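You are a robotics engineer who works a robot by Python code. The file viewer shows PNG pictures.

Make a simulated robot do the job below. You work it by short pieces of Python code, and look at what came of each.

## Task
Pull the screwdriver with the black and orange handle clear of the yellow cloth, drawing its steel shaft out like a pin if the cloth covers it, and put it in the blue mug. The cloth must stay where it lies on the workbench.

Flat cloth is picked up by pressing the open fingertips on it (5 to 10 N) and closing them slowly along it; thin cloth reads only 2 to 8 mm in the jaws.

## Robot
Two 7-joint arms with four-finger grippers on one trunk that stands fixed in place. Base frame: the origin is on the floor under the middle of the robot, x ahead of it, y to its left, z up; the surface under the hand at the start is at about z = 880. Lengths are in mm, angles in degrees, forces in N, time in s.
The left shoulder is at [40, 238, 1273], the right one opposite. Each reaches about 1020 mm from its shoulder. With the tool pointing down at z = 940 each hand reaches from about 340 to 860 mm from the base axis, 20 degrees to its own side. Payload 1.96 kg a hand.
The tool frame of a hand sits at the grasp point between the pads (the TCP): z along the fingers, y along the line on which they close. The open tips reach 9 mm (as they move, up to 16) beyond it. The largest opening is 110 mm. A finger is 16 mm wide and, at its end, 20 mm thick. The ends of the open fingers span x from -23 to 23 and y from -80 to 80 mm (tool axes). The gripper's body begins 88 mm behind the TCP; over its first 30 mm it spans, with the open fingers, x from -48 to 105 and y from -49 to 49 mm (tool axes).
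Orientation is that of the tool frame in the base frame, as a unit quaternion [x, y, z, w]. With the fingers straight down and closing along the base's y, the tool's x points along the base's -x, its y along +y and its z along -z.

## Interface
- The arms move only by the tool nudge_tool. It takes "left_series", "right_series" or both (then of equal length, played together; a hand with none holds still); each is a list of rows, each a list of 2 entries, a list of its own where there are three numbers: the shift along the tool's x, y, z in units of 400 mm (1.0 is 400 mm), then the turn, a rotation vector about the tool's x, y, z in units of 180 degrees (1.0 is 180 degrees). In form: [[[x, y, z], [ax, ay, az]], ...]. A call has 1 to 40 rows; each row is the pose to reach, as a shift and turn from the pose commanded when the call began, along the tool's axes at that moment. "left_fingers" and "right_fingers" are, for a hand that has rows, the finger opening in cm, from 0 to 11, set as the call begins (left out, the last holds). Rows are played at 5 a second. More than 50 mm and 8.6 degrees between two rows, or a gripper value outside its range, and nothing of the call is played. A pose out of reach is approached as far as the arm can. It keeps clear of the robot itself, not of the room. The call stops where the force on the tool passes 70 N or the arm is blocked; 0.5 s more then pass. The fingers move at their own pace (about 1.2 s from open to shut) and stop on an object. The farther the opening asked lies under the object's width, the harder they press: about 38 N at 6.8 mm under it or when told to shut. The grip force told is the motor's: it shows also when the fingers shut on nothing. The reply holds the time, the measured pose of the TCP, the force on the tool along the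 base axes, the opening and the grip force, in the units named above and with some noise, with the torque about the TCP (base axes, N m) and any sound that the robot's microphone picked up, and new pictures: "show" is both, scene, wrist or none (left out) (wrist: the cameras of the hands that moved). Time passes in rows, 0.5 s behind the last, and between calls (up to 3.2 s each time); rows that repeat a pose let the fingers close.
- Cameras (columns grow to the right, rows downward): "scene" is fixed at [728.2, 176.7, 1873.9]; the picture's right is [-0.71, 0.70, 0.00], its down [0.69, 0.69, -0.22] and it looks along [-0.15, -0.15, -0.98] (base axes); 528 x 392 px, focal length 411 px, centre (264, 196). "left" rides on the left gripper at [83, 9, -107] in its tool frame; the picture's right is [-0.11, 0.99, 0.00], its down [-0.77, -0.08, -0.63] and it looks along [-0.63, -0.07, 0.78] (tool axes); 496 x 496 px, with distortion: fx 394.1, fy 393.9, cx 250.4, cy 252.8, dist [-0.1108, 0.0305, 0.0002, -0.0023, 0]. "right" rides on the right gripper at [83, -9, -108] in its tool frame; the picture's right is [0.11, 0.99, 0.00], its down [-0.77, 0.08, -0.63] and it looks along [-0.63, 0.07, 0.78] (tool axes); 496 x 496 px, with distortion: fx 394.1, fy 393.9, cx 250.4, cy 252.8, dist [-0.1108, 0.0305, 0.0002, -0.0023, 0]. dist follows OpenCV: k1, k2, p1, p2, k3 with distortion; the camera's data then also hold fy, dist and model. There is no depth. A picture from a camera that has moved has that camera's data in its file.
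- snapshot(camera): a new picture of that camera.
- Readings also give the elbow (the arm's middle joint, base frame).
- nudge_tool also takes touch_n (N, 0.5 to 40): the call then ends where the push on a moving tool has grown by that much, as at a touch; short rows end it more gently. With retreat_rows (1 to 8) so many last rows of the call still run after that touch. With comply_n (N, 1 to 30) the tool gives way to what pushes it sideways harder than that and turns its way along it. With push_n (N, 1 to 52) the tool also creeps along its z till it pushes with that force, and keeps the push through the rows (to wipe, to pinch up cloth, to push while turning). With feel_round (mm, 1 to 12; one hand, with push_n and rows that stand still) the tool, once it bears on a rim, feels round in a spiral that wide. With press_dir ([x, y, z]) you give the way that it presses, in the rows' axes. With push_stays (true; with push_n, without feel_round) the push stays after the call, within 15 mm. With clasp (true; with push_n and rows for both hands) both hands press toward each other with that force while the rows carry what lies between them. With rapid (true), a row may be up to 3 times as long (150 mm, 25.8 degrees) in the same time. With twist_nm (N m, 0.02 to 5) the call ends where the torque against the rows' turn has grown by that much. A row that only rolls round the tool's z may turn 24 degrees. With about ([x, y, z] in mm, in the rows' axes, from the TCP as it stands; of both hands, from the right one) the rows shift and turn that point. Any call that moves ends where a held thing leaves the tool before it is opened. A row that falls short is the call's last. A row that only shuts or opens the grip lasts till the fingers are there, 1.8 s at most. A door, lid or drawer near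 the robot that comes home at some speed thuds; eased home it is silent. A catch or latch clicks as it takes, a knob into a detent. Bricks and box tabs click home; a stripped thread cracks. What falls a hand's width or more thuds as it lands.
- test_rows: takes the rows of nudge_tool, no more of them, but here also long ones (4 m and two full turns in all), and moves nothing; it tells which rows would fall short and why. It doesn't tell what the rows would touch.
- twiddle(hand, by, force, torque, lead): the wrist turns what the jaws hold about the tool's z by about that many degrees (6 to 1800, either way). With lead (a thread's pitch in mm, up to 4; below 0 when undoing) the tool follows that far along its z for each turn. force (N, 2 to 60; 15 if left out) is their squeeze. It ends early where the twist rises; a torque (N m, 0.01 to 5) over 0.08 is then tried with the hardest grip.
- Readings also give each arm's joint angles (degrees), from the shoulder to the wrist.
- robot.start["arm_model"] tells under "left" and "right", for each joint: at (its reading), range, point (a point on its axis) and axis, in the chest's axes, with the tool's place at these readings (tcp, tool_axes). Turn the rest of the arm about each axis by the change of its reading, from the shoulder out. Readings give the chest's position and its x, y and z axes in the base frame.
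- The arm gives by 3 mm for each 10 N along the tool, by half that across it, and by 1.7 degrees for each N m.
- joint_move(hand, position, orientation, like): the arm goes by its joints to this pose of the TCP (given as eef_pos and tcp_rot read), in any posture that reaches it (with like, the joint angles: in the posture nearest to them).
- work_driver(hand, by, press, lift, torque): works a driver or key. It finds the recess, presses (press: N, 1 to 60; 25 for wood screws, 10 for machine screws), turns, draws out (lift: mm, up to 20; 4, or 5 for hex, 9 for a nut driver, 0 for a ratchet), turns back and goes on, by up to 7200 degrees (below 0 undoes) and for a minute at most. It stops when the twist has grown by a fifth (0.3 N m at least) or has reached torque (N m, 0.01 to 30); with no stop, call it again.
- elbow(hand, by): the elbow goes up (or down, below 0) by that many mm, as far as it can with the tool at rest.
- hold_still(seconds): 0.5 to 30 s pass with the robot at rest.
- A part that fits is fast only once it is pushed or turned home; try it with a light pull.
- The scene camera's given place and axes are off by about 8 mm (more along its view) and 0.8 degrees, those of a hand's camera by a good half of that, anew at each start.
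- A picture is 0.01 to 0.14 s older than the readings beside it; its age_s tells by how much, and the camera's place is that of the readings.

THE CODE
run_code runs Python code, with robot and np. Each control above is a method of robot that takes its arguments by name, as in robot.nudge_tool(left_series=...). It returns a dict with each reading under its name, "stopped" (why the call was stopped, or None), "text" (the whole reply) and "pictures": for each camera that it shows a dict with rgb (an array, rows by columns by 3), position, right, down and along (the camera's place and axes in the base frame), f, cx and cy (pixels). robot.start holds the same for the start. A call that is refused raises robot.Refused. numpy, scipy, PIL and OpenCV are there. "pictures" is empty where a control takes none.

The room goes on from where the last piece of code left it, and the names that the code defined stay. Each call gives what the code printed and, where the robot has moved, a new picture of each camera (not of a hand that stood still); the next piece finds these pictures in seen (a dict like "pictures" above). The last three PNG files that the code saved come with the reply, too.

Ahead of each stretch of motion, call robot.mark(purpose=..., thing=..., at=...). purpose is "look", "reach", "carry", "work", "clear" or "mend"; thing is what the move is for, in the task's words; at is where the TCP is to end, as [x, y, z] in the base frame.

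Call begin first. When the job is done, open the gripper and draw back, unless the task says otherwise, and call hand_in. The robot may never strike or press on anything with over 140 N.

Request:
begin()

```text
The code runs in /workdir/runs/start0.
time: 0.0
left_eef_pos: [387.1, 222.2, 1231.6]
left_tcp_rot: [-0.029, 1.0, -0.001, 0.0]
left_wrist_force: [0.4, -0.4, 0.2]
left_torque: [-0.01, 0.01, -0.03]
left_grip_width: 110.2
left_finger_force: 0.1
left_joint angles: [100.5, 47.9, -67.4, 131.4, -115.1, 136.6, -139.2]
left_elbow: [351.9, 547.9, 1344.9]
right_eef_pos: [428.5, -124.0, 1237.3]
right_tcp_rot: [-0.029, 1.0, 0.0, 0.0]
right_wrist_force: [0.3, -0.9, -0.7]
right_torque: [-0.03, -0.01, 0.02]
right_grip_width: 110.1
right_finger_force: 0.1
right_joint angles: [102.6, 33.2, -72.6, 121.8, -115.7, 131.7, -138.3]
right_elbow: [417.0, -454.7, 1368.0]
chest position: [0.4, -1.2, 1272.9]
chest axes: [[1.0, 0.0, 0.0], [0.0, 1.0, 0.0], [0.0, 0.0, 1.0]]
at 0 s; pictures: scene, right, left
```

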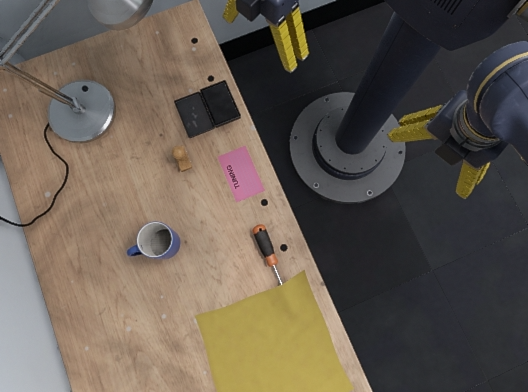

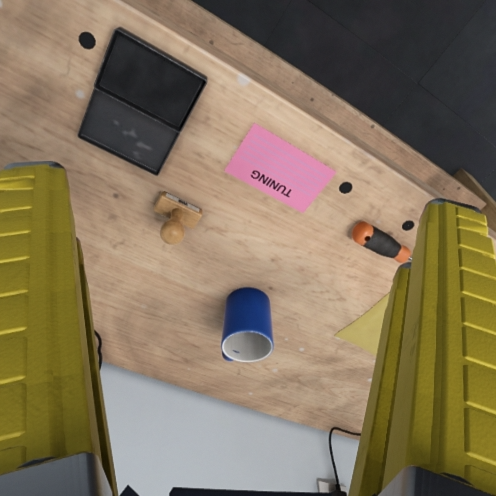

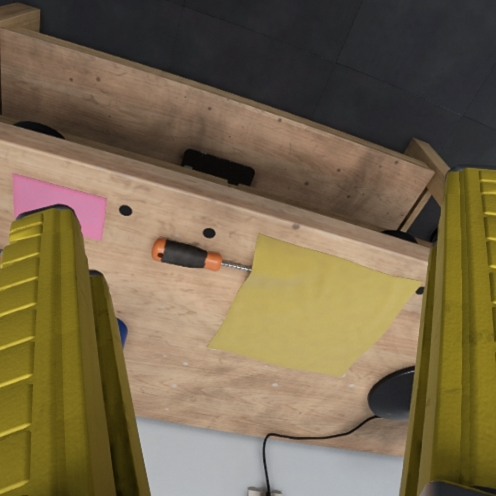

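```python
import json
from PIL import Image
s=robot.start
for k,v in s.items():
    if k not in('pictures','text'): print(k,v)
for k,p in s['pictures'].items():
    print(k,{a:b for a,b in p.items() if a!='rgb'})
    Image.fromarray(p['rgb']).resize((p['rgb'].shape[1]*3,p['rgb'].shape[0]*3),Image.BICUBIC).save(f'{k}0.png')
```

```text
stopped None
time 0.0
left_eef_pos [387.1, 222.2, 1231.6]
left_tcp_rot [-0.029, 1.0, -0.001, 0.0]
left_wrist_force [0.4, -0.4, 0.2]
left_torque [-0.01, 0.01, -0.03]
left_grip_width 110.2
left_finger_force 0.1
left_joint angles [100.5, 47.9, -67.4, 131.4, -115.1, 136.6, -139.2]
left_elbow [351.9, 547.9, 1344.9]
right_eef_pos [428.5, -124.0, 1237.3]
right_tcp_rot [-0.029, 1.0, 0.0, 0.0]
right_wrist_force [0.3, -0.9, -0.7]
right_torque [-0.03, -0.01, 0.02]
right_grip_width 110.1
right_finger_force 0.1
right_joint angles [102.6, 33.2, -72.6, 121.8, -115.7, 131.7, -138.3]
right_elbow [417.0, -454.7, 1368.0]
chest position [0.4, -1.2, 1272.9]
chest axes [[1.0, 0.0, 0.0], [0.0, 1.0, 0.0], [0.0, 0.0, 1.0]]
arm_model {'left': {'at': [100.48, 47.93, -67.4, 131.41, -115.13, 136.65, -139.16], 'range': [[-66.0, 170.0], [-23.0, 147.0], [-147.0, 147.0], [2.0, 144.0], [-164.0, 164.0], [-164.0, 164.0], [-172.0, 172.0]], 'point': [[40.0, 161.1, 0.0], [40.0, 238.3, 0.0], [127.5, 336.9, 16.2], [351.5, 546.3, 70.5], [383.0, 446.3, 117.1], [387.0, 223.2, 186.3], [387.0, 223.2, 131.3]], 'axis': [[0.0, -1.0, 0.0], [-0.1818, 0.0, 0.9833], [-0.6589, -0.7423, -0.1218], [0.4484, -0.2575, -0.8559], [-0.0172, 0.9549, -0.2963], [0.527, 0.6881, 0.4988], [0.0009, 0.0013, 1.0]], 'slides': [False, False, False, False, False, False, False], 'tcp': [386.8, 222.9, -41.5], 'tool_axes': [[-0.9983, -0.0591, 0.0009], [-0.0591, 0.9983, -0.0013], [-0.0009, -0.0013, -1.0]]}, 'right':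 {'at': [102.58, 33.23, -72.64, 121.77, -115.74, 131.65, -138.35], 'range': [[-66.0, 170.0], [-23.0, 147.0], [-147.0, 147.0], [2.0, 144.0], [-164.0, 164.0], [-164.0, 164.0], [-172.0, 172.0]], 'point': [[40.0, -161.1, 0.0], [40.0, -238.3, 0.0], [148.4, -311.1, 24.2], [416.0, -454.4, 94.0], [441.1, -349.6, 133.5], [429.2, -123.7, 191.5], [429.2, -123.7, 136.5]], 'axis': [[0.0, -1.0, 0.0], [0.2178, 0.0, -0.976], [0.8164, -0.5481, 0.1821], [-0.3674, -0.2496, 0.8959], [-0.051, 0.9673, 0.2485], [-0.6117, 0.6132, -0.4998], [-0.0003, 0.0003, -1.0]], 'slides': [False, False, False, False, False, False, False], 'tcp': [429.1, -123.6, -36.3], 'tool_axes': [[-0.9984, -0.0572, 0.0003], [-0.0572, 0.9984, 0.0003], [-0.0003, 0.0003, -1.0]]}}
scene {'position': array([ 728.2,  176.7, 1873.9]), 'right': array([-0.7112,  0.703 ,  0.    ]), 'down': array([ 0.6865,  0.6945, -0.2155]), 'along': array([-0.1515, -0.1533, -0.9765]), 'f': 410.6, 'cx': 264.0, 'cy': 196.0, 'age_s': 0.113}
right {'position': array([ 346. , -137.2, 1343.7]), 'right': array([-0.1634,  0.9866,  0.0016]), 'down': array([0.7664, 0.1259, 0.6299]), 'along': array([ 0.6213,  0.1041, -0.7767]), 'f': 394.1, 'cx': 250.4, 'cy': 252.8, 'fy': 393.9, 'dist': array([-0.1108,  0.0305,  0.0002, -0.0023,  0.    ]), 'model': 'radial', 'age_s': 0.108}
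left {'position': array([ 302.8,  229.3, 1339.2]), 'right': array([ 0.0464,  0.999 , -0.0022]), 'down': array([ 0.7764, -0.0347,  0.6293]), 'along': array([ 0.6285, -0.0309, -0.7771]), 'f': 394.1, 'cx': 250.4, 'cy': 252.8, 'fy': 393.9, 'dist': array([-0.1108,  0.0305,  0.0002, -0.0023,  0.    ]), 'model': 'radial', 'age_s': 0.099}
at 0 s; pictures: scene0.png, right0.png, left0.png
```

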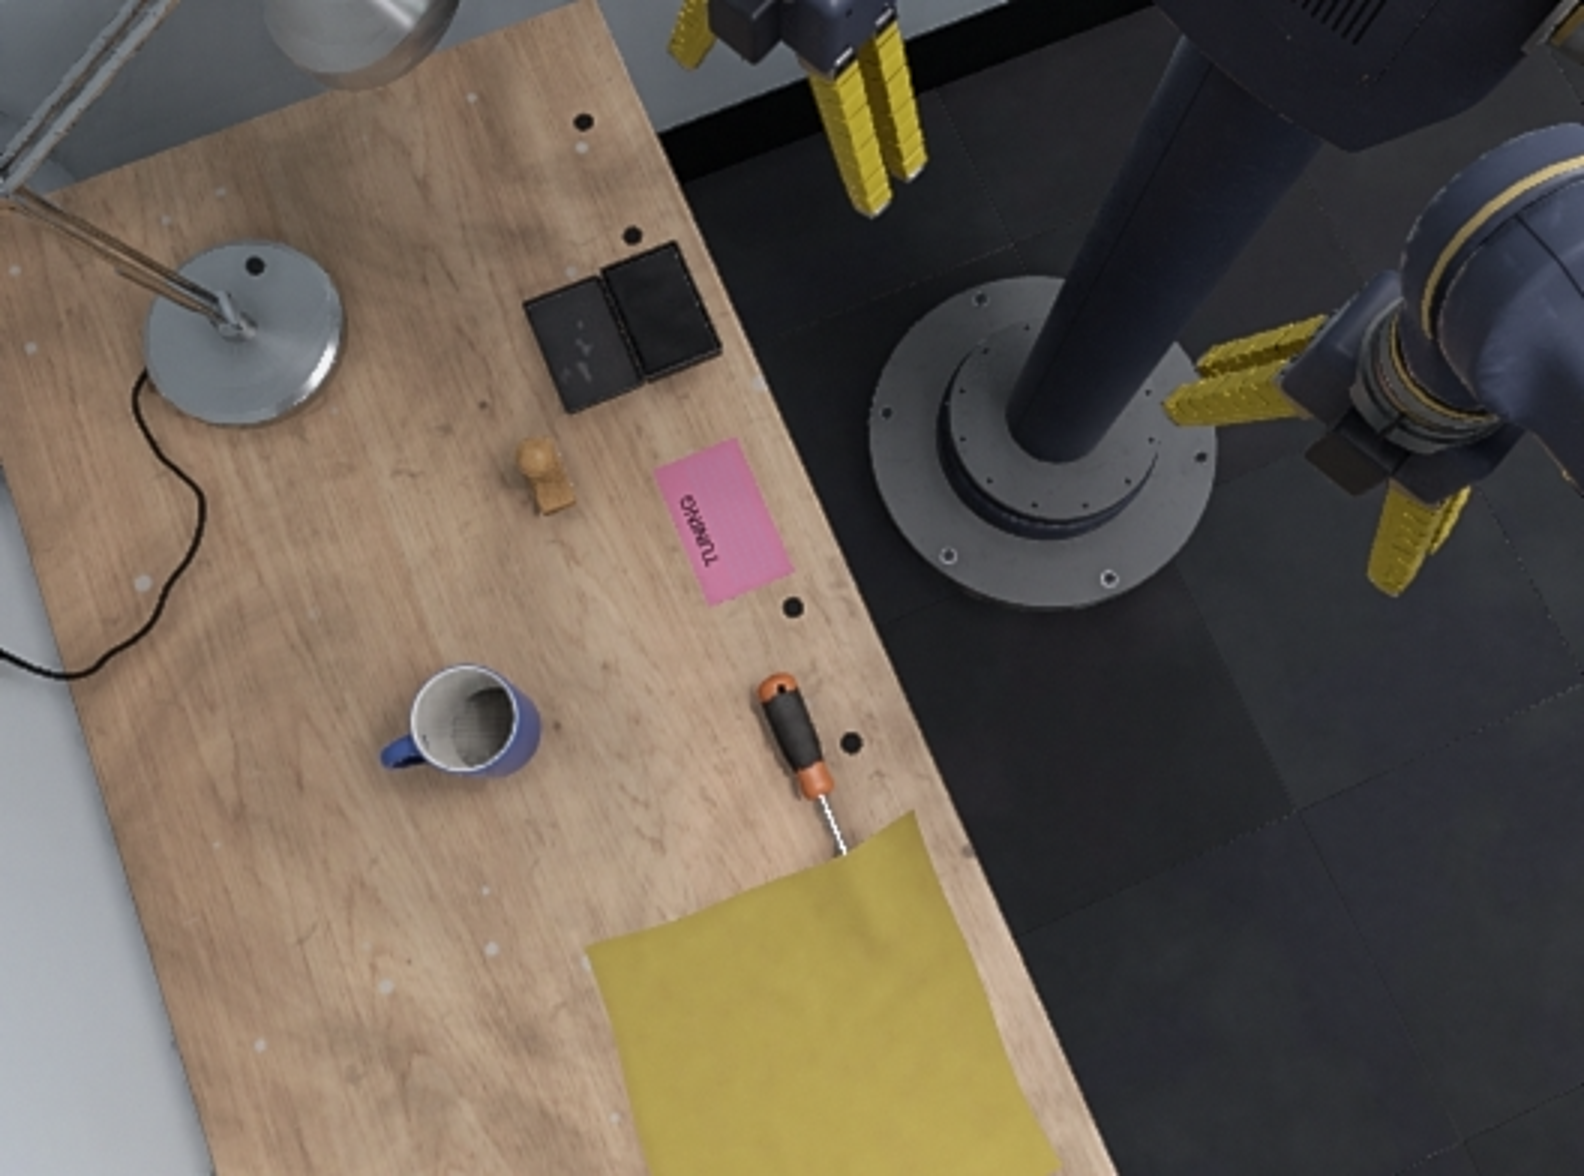

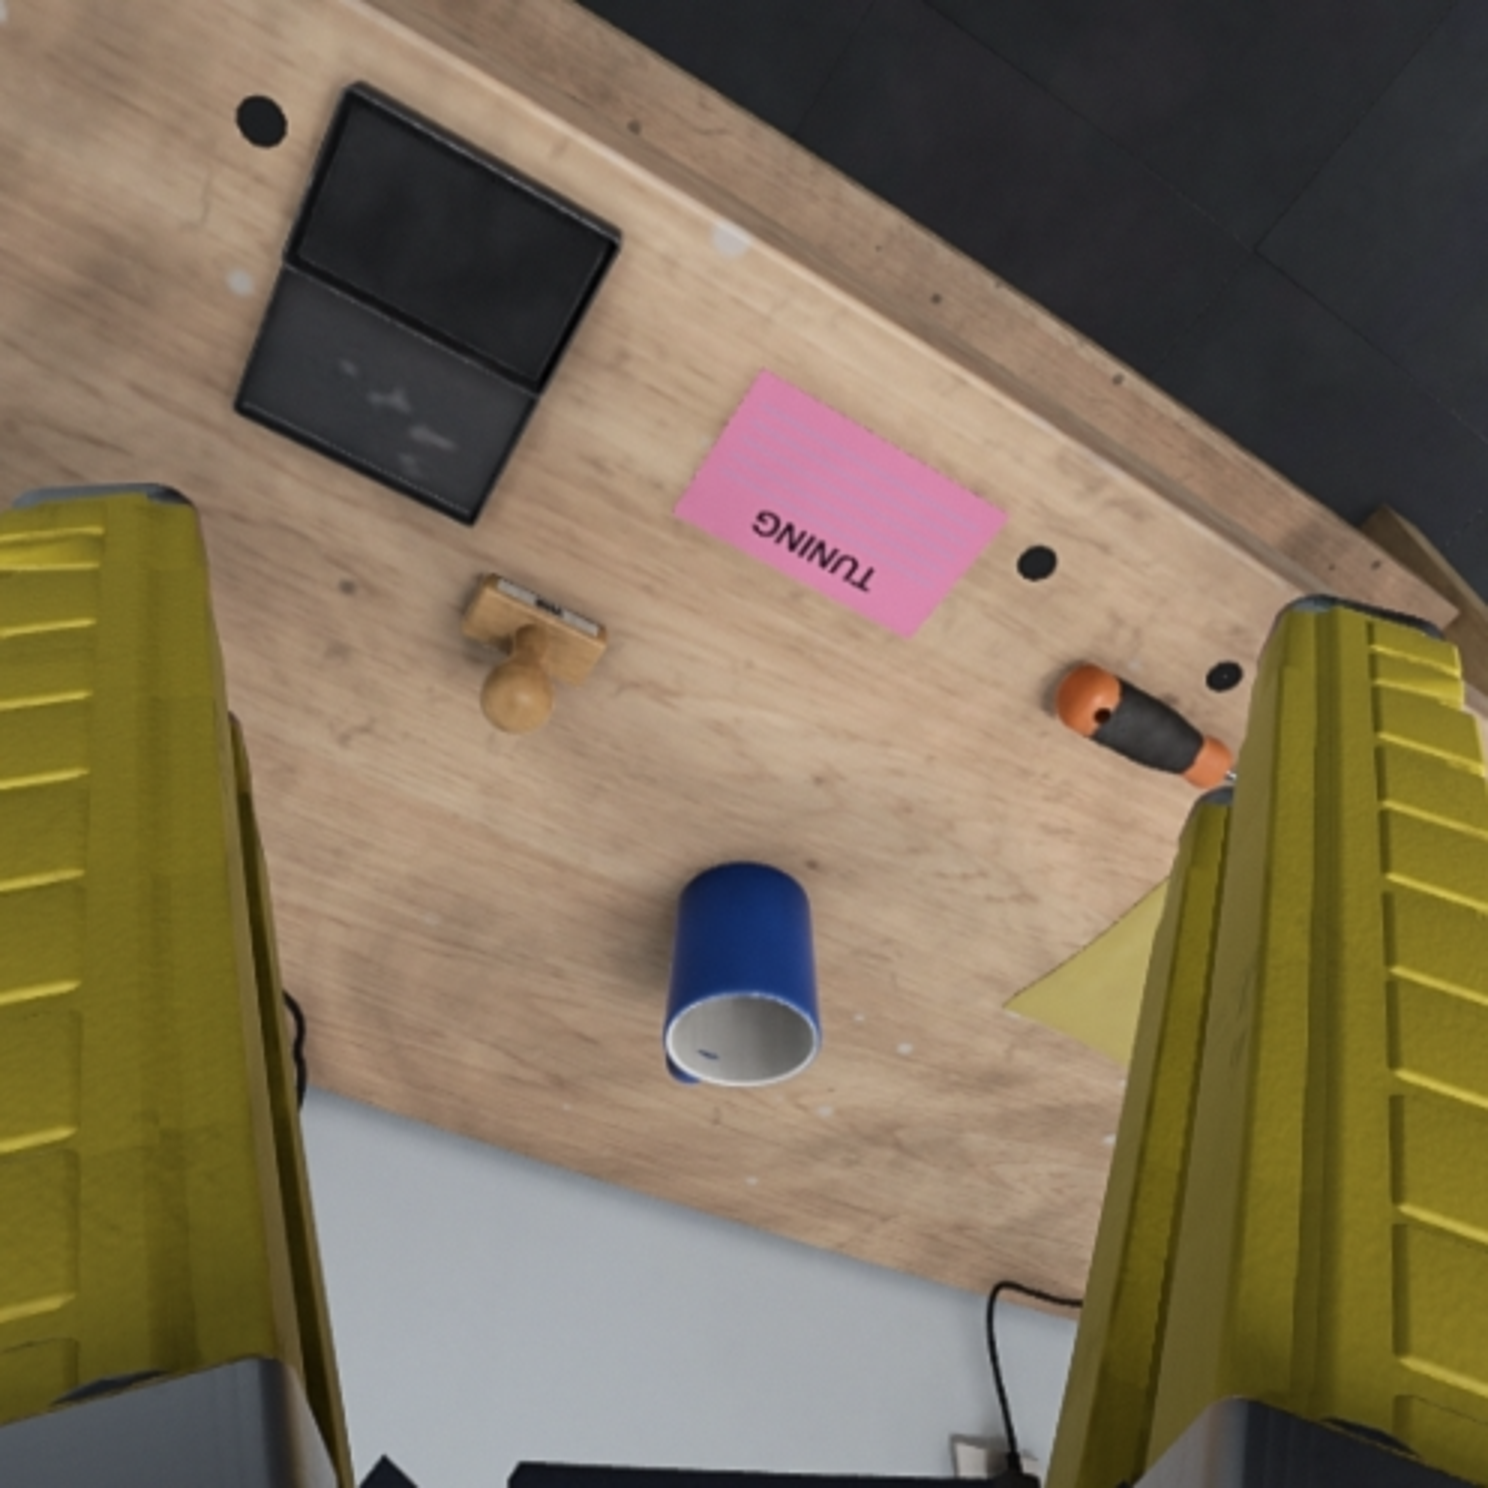

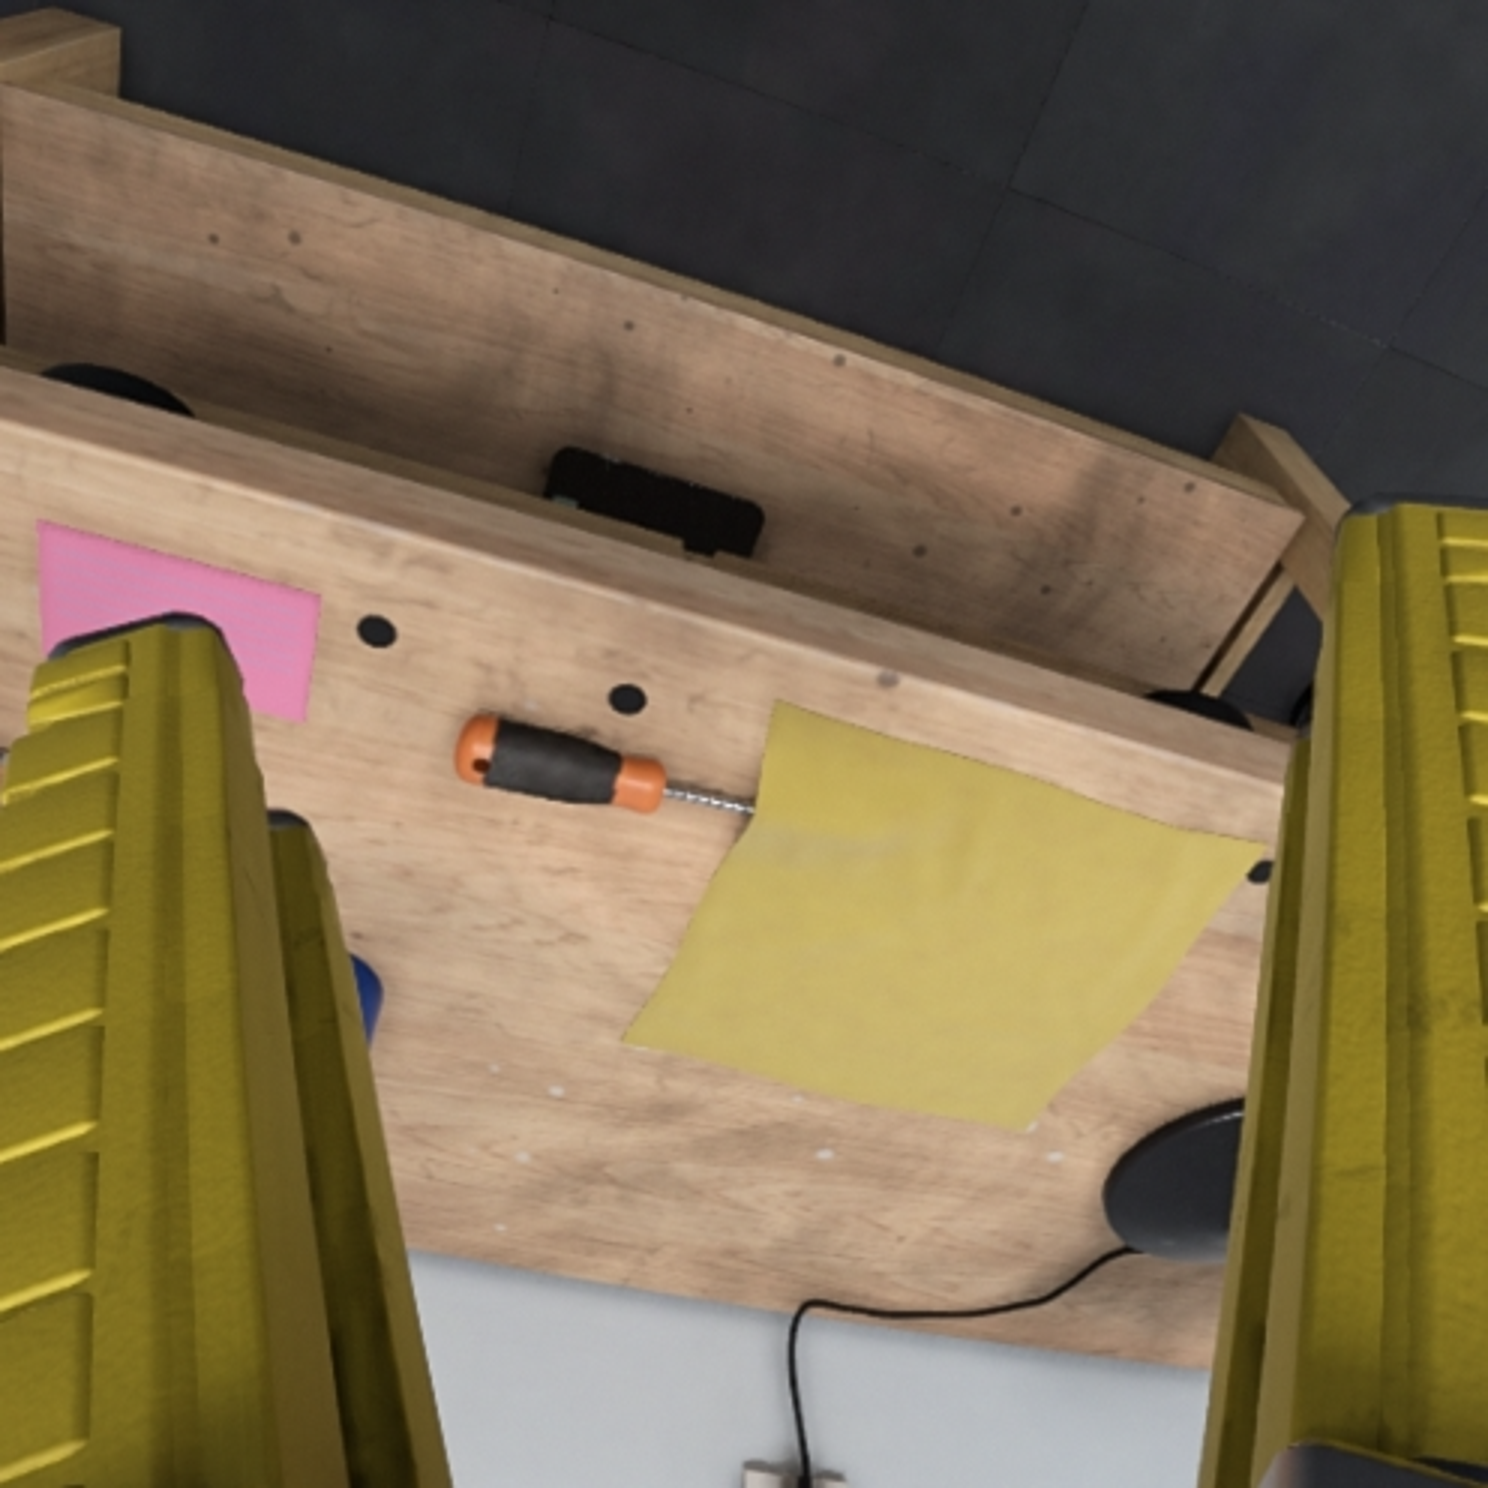

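```python
import cv2
from scipy.spatial.transform import Rotation as Rot, Slerp
np.set_printoptions(precision=1,suppress=True)
def ray(p,u,v):
    if 'dist' in p:
        K=np.array([[p['f'],0,p['cx']],[0,p['fy'],p['cy']],[0,0,1]])
        x,y=cv2.undistortPoints(np.array([[[u,v]]],float),K,np.array(p['dist']))[0,0]
    else:
        x,y=(u-p['cx'])/p['f'],(v-p['cy'])/p['f']
    d=x*np.array(p['right'])+y*np.array(p['down'])+np.array(p['along'])
    return np.array(p['position'],float),d/np.linalg.norm(d)
def onz(p,u,v,z):
    o,d=ray(p,u,v); return o+d*(z-o[2])/d[2]
def proj(p,X):
    X=np.atleast_2d(X)-p['position']
    c=np.stack([X@p['right'],X@p['down'],X@p['along']],1)
    K=np.array([[p['f'],0,p['cx']],[0,p.get('fy',p['f']),p['cy']],[0,0,1]])
    return cv2.projectPoints(c,np.zeros(3),np.zeros(3),K,np.array(p.get('dist',np.zeros(5)),float))[0][:,0]
def tri(obs):
    A=np.zeros((3,3));b=np.zeros(3);rs=[]
    for p,u,v in obs:
        o,d=ray(p,u,v);M=np.eye(3)-np.outer(d,d);A+=M;b+=M@o;rs.append((o,M))
    X=np.linalg.solve(A,b)
    return X,np.array([np.linalg.norm(M@(X-o)) for o,M in rs])
P0=s['pictures'];S,L,R=P0['scene'],P0['left'],P0['right']
def q(p,u,v): return (p,(u+.5)/3-.5,(v+.5)/3-.5)
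feat={'hole1':[q(S,793,607),q(L,377,631),q(R,1036,562)],
'hole2':[q(S,851,743),q(L,627,699),q(R,1223,676)],
'hole0':[q(S,632,235),q(R,261,121)],
'card1':[q(S,736,437),q(L,38,519),q(R,763,368)],
'card2':[q(S,794,571),q(L,321,595),q(R,1008,515)],
'card3':[q(S,711,606),q(L,305,722),q(R,911,639)],
'clothA':[q(S,586,946),q(L,622,1041),q(R,1003,1005)],
'clothB':[q(S,914,811),q(L,777,700)],
'hanghole':[q(S,781,689),q(L,481,766),q(R,1102,716)],
'neck':[q(S,821,796),q(L,664,792),q(R,1228,774)],
'shaftcloth':[q(S,845,853),q(L,754,810)],
'mugrim':[q(S,464,718),q(R,743,1038)],
}
for k,o in feat.items():
    print(k,*tri(o),[onz(*a,880) for a in o])
```

```text
hole1 [586.9  34.9 877.7] [4.5 6.4 2.4] [array([584.7,  31.5, 880. ]), array([589.7,  40.7, 880. ]), array([583.6,  32.2, 880. ])]
hole2 [631.8 147.2 877.5] [4.2 6.3 2.7] [array([630. , 143.6, 880. ]), array([634.2, 152.7, 880. ]), array([628., 143., 880.])]
hole0 [ 451.2 -300.5  885.4] [3.2 3.2] [array([ 450.2, -306.7,  880. ]), array([ 451.4, -299.1,  880. ])]
card1 [ 518.2 -103.4  880.7] [4.3 5.7 2.1] [array([ 515.5, -107.4,  880. ]), array([522.4, -99.6, 880. ]), array([ 516.3, -103.8,  880. ])]
card2 [565.2  14.4 879.8] [4.7 6.3 2.2] [array([562.7,  10.4, 880. ]), array([569.1,  19.4, 880. ]), array([563.1,  12.8, 880. ])]
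card3 [634.7 -12.4 881.8] [4.5 6.4 2.6] [array([632.1, -16.6, 880. ]), array([640.5,  -8.6, 880. ]), array([633.2, -13.5, 880. ])]
clothA [890.  113.6 879.3] [4.5 8.  4.2] [array([887.9, 109.6, 880. ]), array([896.9, 119.3, 880. ]), array([884. , 109.2, 880. ])]
clothB [633.4 220.6 885.8] [4.1 4.1] [array([632.6, 216.8, 880. ]), array([638. , 224.7, 880. ])]
hanghole [644.1  79.6 909.4] [4.1 6.2 2.8] [array([639.4,  72.9, 880. ]), array([672.4,  74.1, 880. ]), array([661.4,  91.8, 880. ])]
neck [678.  162.1 894.9] [5.3 5.6 2.1] [array([676.9, 156.5, 880. ]), array([693.6, 165. , 880. ]), array([686.3, 171.3, 880. ])]
shaftcloth [695.6 205.9 893.5] [5.1 5.1] [array([694.8, 201.2, 880. ]), array([707.9, 210.4, 880. ])]
mugrim [827.1 -63.8 969.8] [2.4 2.4] [array([838. , -90.2, 880. ]), array([940.5, -43.8, 880. ])]
at 0 s; pictures: none, as the robot has not moved
```

```python
Z=np.array([0,0,1.])
def az(d): return np.array([np.cos(np.radians(d)),np.sin(np.radians(d)),0])
def toolR(azim,pitch=0):
    # screwdriver axis (tool -x) points to azimuth azim, dipped by pitch
    h=az(azim);c,s_=np.cos(np.radians(pitch)),np.sin(np.radians(pitch))
    x=-(c*h-s_*Z); z=-c*Z-s_*h
    return Rot.from_matrix(np.stack([x,np.cross(z,x),z],1))
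cmd=[np.array(s['left_eef_pos']),Rot.from_quat(s['left_tcp_rot'])]
def rows(poses):
    return [[list(map(float,cmd[1].inv().apply(p-cmd[0])/400)),list(map(float,(cmd[1].inv()*r).as_rotvec()/np.pi))] for p,r in poses]
def ease(n):
    t=np.arange(1,n+1)/n; return (1-np.cos(np.pi*t))/2
def line(p1,r1,n,p0=None,r0=None):
    p0=cmd[0] if p0 is None else p0; r0=cmd[1] if r0 is None else r0
    sl=Slerp([0,1],Rot.concatenate([r0,r1]))
    return [(p0+(np.array(p1)-p0)*t,sl(t)) for t in ease(n)]
def play(poses,**kw):
    r=robot.nudge_tool(left_series=rows(poses),**kw)
    if r['stopped']: cmd[0],cmd[1]=np.array(r['left_eef_pos']),Rot.from_quat(r['left_tcp_rot'])
    else: cmd[0],cmd[1]=np.array(poses[-1][0]),poses[-1][1]
    print('\n'.join(l for l in r['text'].split('\n') if not l.startswith(('right','chest'))))
    return r
def crop(p,box,k,name):
    Image.fromarray(p['rgb']).crop(box).resize(((box[2]-box[0])*k,(box[3]-box[1])*k),Image.BICUBIC).save(name)
G=np.array([657,112,897.]);M=np.array([827,-64,885.])
for A in (68,100,130,150):
  for pit in (60,75,90):
    r=toolR(A,pit); T=M+r.apply([160,0,0])
    path=[(G+[0,0,100],toolR(68)),(G,toolR(68)),(G-110*az(68),toolR(68)),(G-110*az(68)+[0,0,100],toolR(68)),(T+[0,0,120],r),(T,r)]
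    print(A,pit,robot.test_rows(left_series=rows(path))['text'])
print(onz(*q(L,920,840),890),onz(*q(L,1230,1180),890))
crop(S,(230,210,330,340),8,'a.png');crop(L,(140,215,330,310),7,'b.png');crop(S,(115,205,195,275),12,'c.png')
```

```text
68 60 left hand would fall short: row 5, 6 (row 5: the arm is stretched; short by 79.0 mm and 18.0 degrees; no clear posture reaches the last pose from here)
68 75 left hand would fall short: row 5, 6 (row 5: the arm is stretched; short by 91.0 mm and 26.0 degrees; no clear posture reaches the last pose from here)
68 90 left hand would fall short: row 5, 6 (row 5: the arm is stretched; short by 106.0 mm and 36.0 degrees; no clear posture reaches the last pose from here)
100 60 left hand would fall short: row 6 (row 6: the arm is stretched; short by 70.0 mm and 0.0 degrees; no clear posture reaches the last pose from here; it does with the tool turned by [3.0, -15.0, 26.0] degrees about the base axes)
100 75 every row is in reach
100 90 every row is in reach
130 60 every row is in reach
130 75 every row is in reach
130 90 every row is in reach
150 60 every row is in reach
150 75 left hand would fall short: row 5, 6 (row 5: joint 5 at its end (1 is at the shoulder); short by 13.0 mm and 4.0 degrees; another posture of the arm reaches the last pose)
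150 90 left hand would fall short: row 5, 6 (row 5: joint 5 at its end (1 is at the shoulder); short by 32.0 mm and 13.0 degrees; another posture of the arm reaches the last pose)
[723.8 296.  890. ] [1070.5  537.4  890. ]
at 0 s; pictures: scene, a.png, b.png, c.png
```

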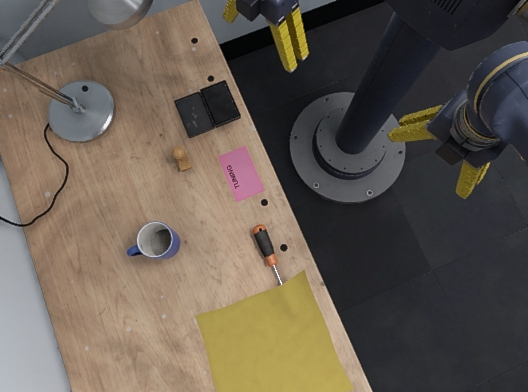

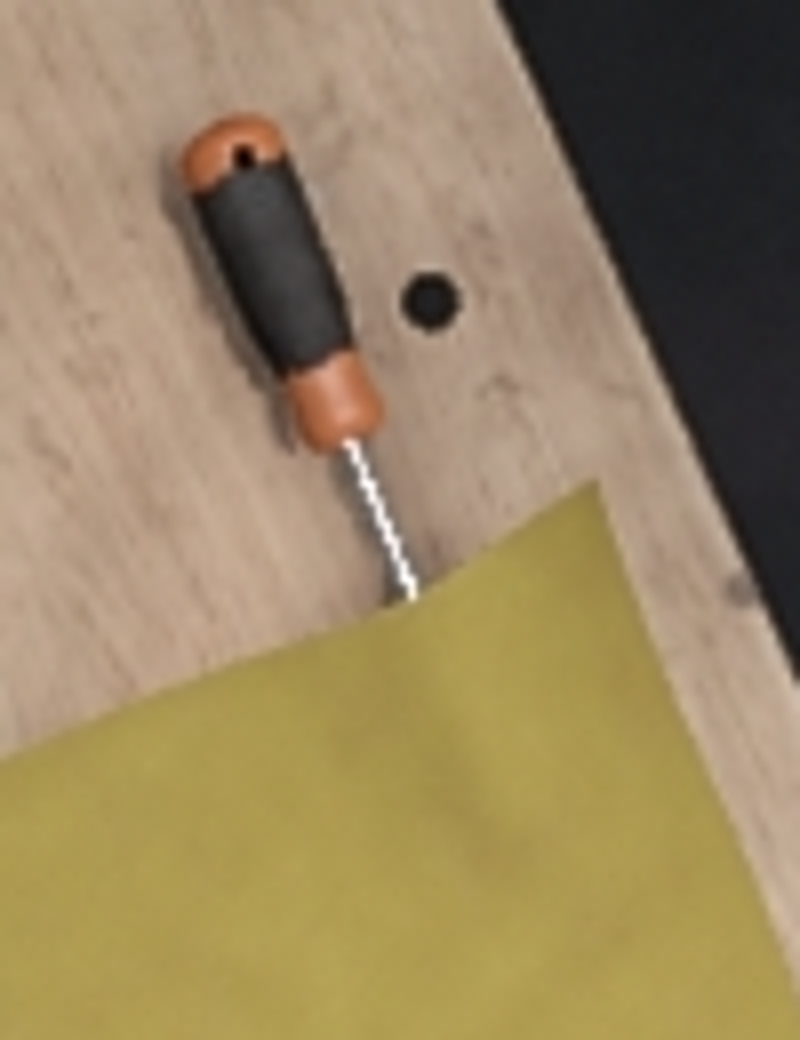

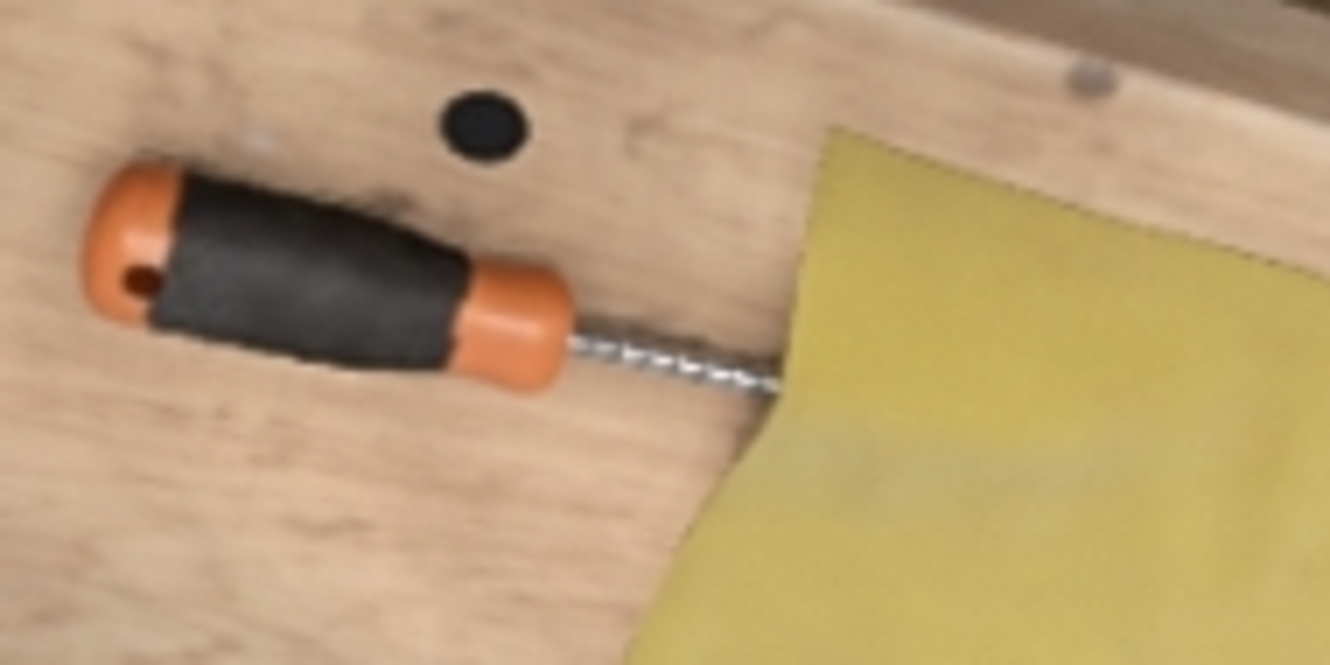

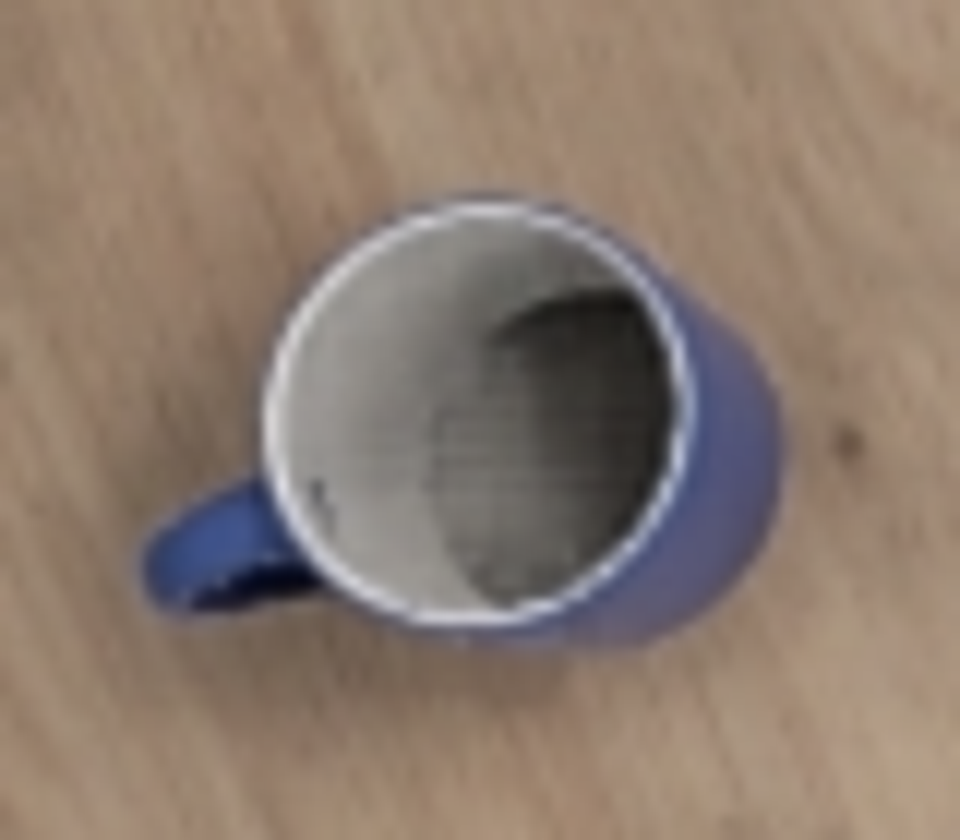

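```python
pre=np.array([655,105,975.])
robot.mark(purpose='reach',thing='screwdriver with the black and orange handle',at=[655,105,897])
p0=cmd[0].copy();r0=cmd[1];sl=Slerp([0,1],Rot.concatenate([r0,toolR(68)]))
c=np.array([650,107,1130.])
poses=[((1-t)**2*p0+2*t*(1-t)*c+t*t*pre,sl(t)) for t in ease(15)]
r1=play(poses,left_fingers=6.5)
P1={k:robot.snapshot(camera=k)['pictures'][k] for k in('left','scene')}
crop(P1['left'],(0,0,496,496),3,'a.png')
```

```text
time: 3.4
left_eef_pos: [656.0, 107.4, 975.2]
left_tcp_rot: [-0.558, 0.83, 0.003, -0.003]
left_wrist_force: [-0.3, -0.1, -0.5]
left_torque: [-0.01, -0.01, -0.01]
left_grip_width: 65.7
left_finger_force: 2.5
left_joint angles: [75.6, 22.8, -76.9, 83.2, -143.5, 118.0, -93.8]
left_elbow: [448.6, 379.0, 1177.8]
left joints allow a turn about the tool's z of: [90.0, -280.0]
at 3 s; pictures: scene, left, a.png
```

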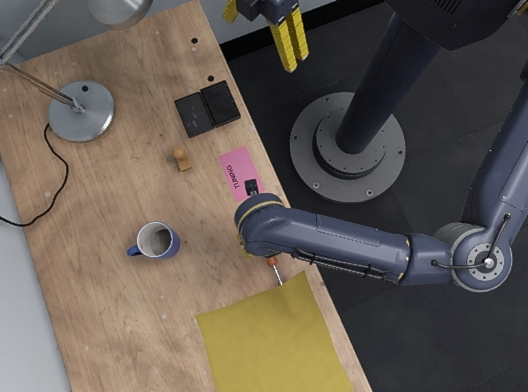

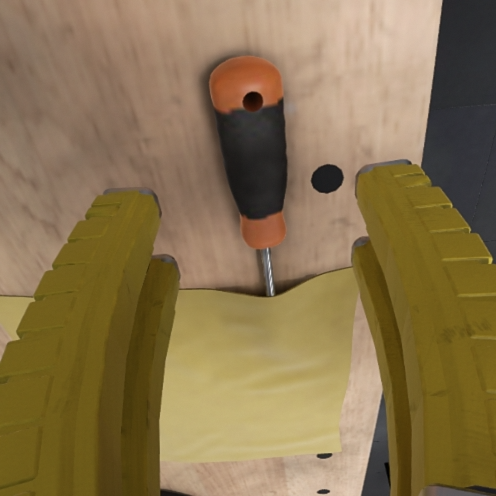

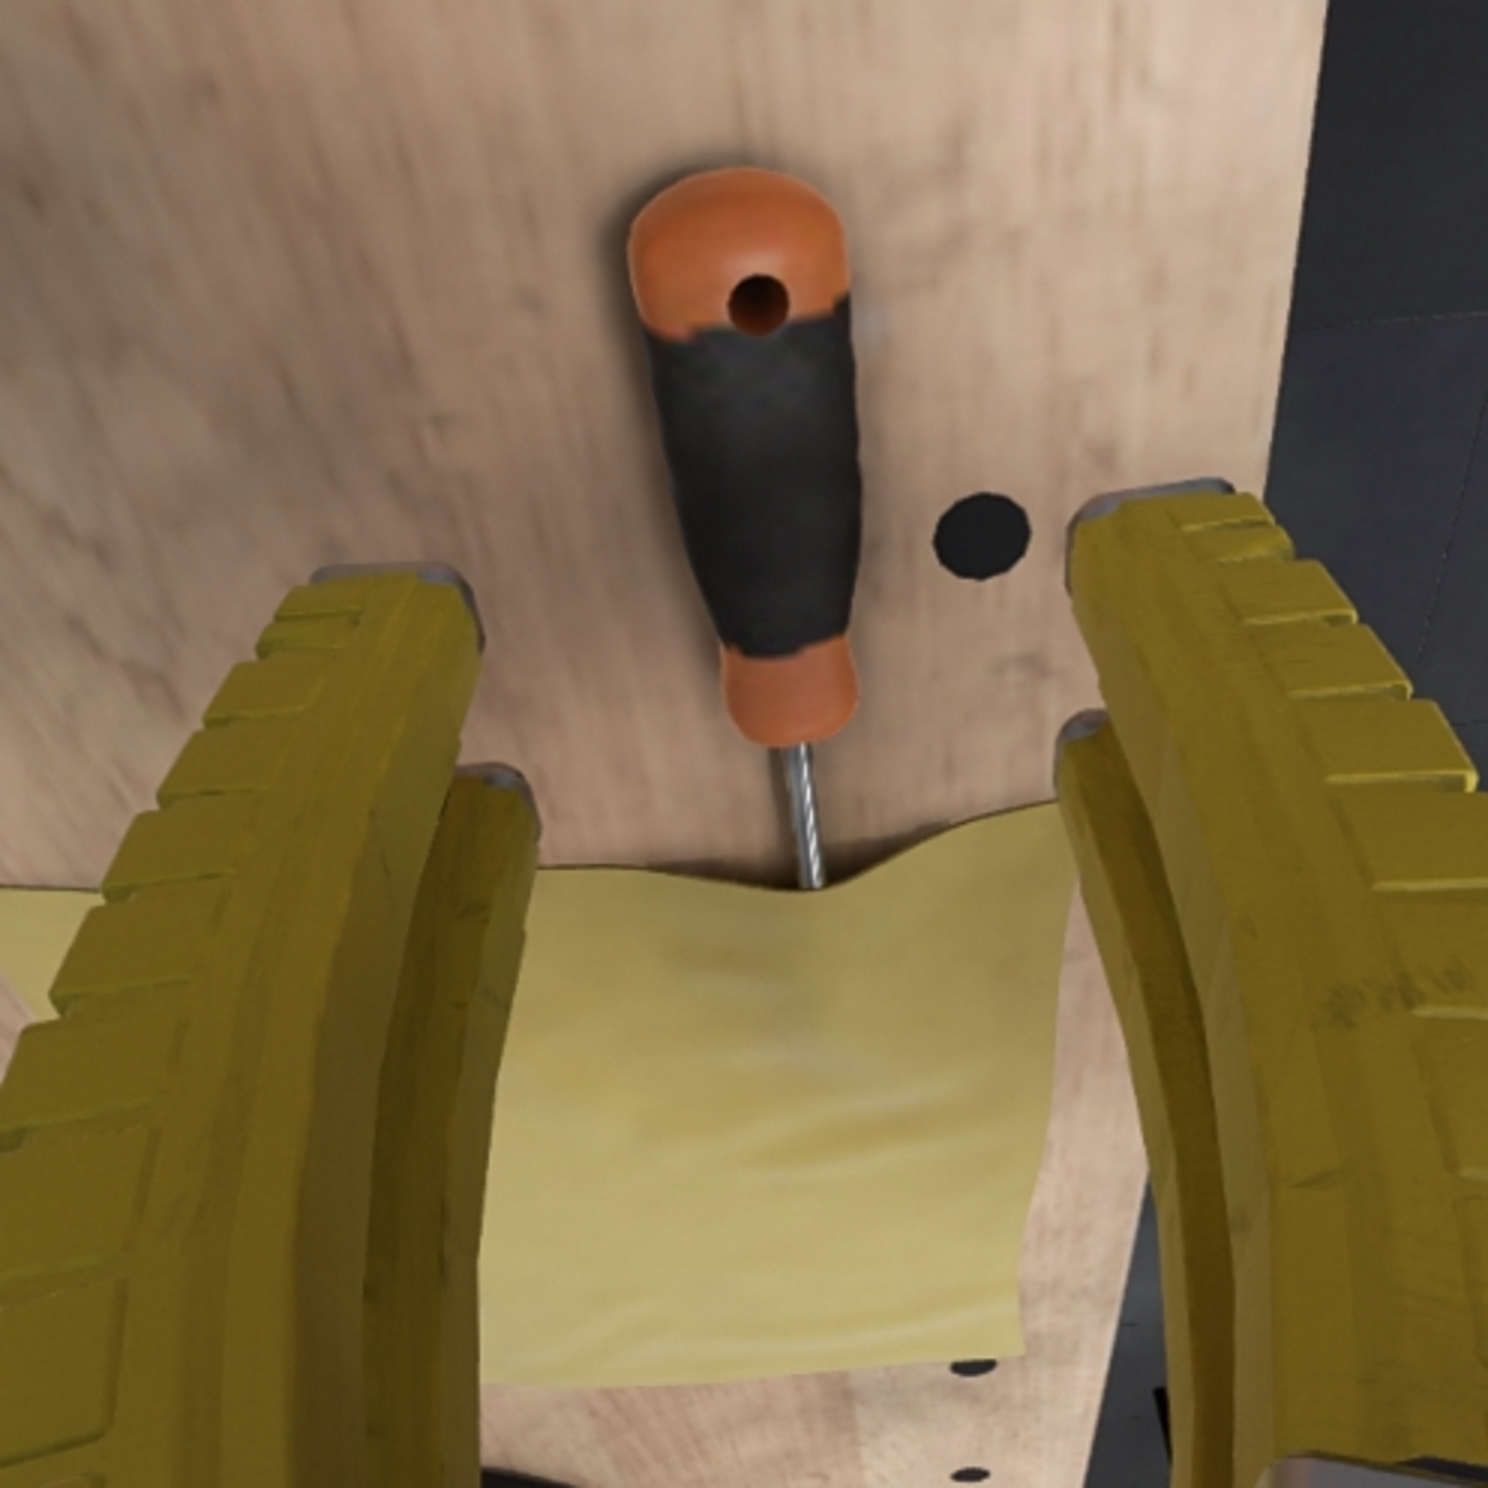

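```python
L1=P1['left']
rs=robot.snapshot(camera='left');print(rs['text'])
print({a:b for a,b in L1.items() if a!='rgb'})
feat['hole2'].append(q(L1,982,535));feat['hanghole'].append(q(L1,758,305));feat['shaftcloth'].append(q(L1,813,886))
for k in('hole2','hanghole','shaftcloth'): print(k,*tri(feat[k]),tri([feat[k][1],feat[k][-1]]))
print(onz(*q(L1,982,535),880))
for (a,b) in [((630,255),(848,245)),((655,380),(855,370)),((677,500),(861,490)),((721,650),(847,640)),((724,695),(858,688)),((783,750),(812,748)),((801,882),(825,880))]:
    A,B=onz(*q(L1,*a),895),onz(*q(L1,*b),895);m=(A+B)/2
    print(m,np.linalg.norm(A-B),toolR(68).inv().apply(m-pre))
# finger symmetry
Rt=Rot.from_quat(r1['left_tcp_rot']);pt=np.array(r1['left_eef_pos'])
for uv in [(470,580),(1070,520),(527,780),(1060,730)]:
    print(Rt.inv().apply(onz(*q(L1,*uv),pt[2]-11)-pt))
```

```text
taken
{'position': array([ 617.2,   32.1, 1082.5]), 'right': array([-0.9,  0.5,  0. ]), 'down': array([0.4, 0.7, 0.6]), 'along': array([ 0.3,  0.6, -0.8]), 'f': 394.1, 'cx': 250.4, 'cy': 252.8, 'fy': 393.9, 'dist': array([-0.1,  0. ,  0. , -0. ,  0. ]), 'model': 'radial', 'age_s': 0.111}
hole2 [630.2 147.4 879.7] [3.8 6.4 3.8 2.7] (array([630.2, 151.1, 881.1]), array([3.2, 3.2]))
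hanghole [642.9  79.9 910.5] [3.9 6.4 3.1 2.2] (array([643.1,  83.1, 912.6]), array([3.4, 3.4]))
shaftcloth [694.8 206.  893.5] [5.1 5.  1.2] (array([696.5, 210.3, 890.5]), array([1.8, 1.8]))
[628. 149. 880.]
[641.6  76.5 895. ] 33.52444551913787 [31.5  1.7 80. ]
[649.   95.3 895. ] 32.648679078935615 [11.3  1.9 80. ]
[657.1 115.4 895. ] 31.983345474406732 [-10.5   2.   80. ]
[669.2 144.3 895. ] 23.932328015602288 [-41.8   1.6  80. ]
[672.9 154.6 895. ] 26.16220493466406 [-52.7   2.   80. ]
[678.3 168.  895. ] 5.885282901598712 [-67.1   2.   80. ]
[692.3 203.1 895. ] 5.364438775670918 [-105.     2.2   80. ]
[ 19.4 -31.3  10.8]
[19.6 37.3 11.3]
[-10.7 -31.4  10.7]
[-10.3  37.7  11.3]
at 3 s; pictures: none, as the robot has not moved
```

```python
G=pre+toolR(68).apply([2,-0.7,0]);G[2]=898
robot.mark(purpose='reach',thing='screwdriver with the black and orange handle',at=list(map(float,G)))
r2=play(line(G,toolR(68),7))
P2=robot.snapshot(camera='left')['pictures']['left']
if not r2['stopped'] and abs(r2['left_wrist_force'][2])<5:
    r3=play([(G,toolR(68))],left_fingers=2.4)
P3=robot.snapshot(camera='left')['pictures']['left']
crop(P2,(0,0,496,496),2,'a.png');crop(P3,(0,0,496,496),3,'b.png')
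```

```text
time: 5.3
left_eef_pos: [655.1, 104.3, 897.5]
left_tcp_rot: [-0.561, 0.828, 0.002, -0.002]
left_wrist_force: [-0.8, -0.8, -0.8]
left_torque: [-0.01, -0.02, 0.03]
left_grip_width: 65.7
left_finger_force: 2.2
left_joint angles: [70.9, 21.9, -80.1, 79.9, -142.5, 108.8, -90.2]
left_elbow: [442.7, 374.2, 1139.3]
left joints allow a turn about the tool's z of: [90.0, -270.0]
time: 7.0
left_eef_pos: [653.9, 105.8, 897.2]
left_tcp_rot: [-0.56, 0.829, 0.002, -0.002]
left_wrist_force: [-0.1, 0.7, -1.0]
left_mean force: [-0.06, -0.17, 0.04]
left_torque: [-0.01, 0.03, 0.0]
left_grip_width: 30.3
left_finger_force: 23.9
left_joint angles: [70.9, 22.0, -80.2, 80.1, -142.5, 108.8, -90.1]
left_elbow: [442.7, 373.5, 1139.3]
left joints allow a turn about the tool's z of: [90.0, -270.0]
at 7 s; pictures: scene, left, a.png, b.png
```

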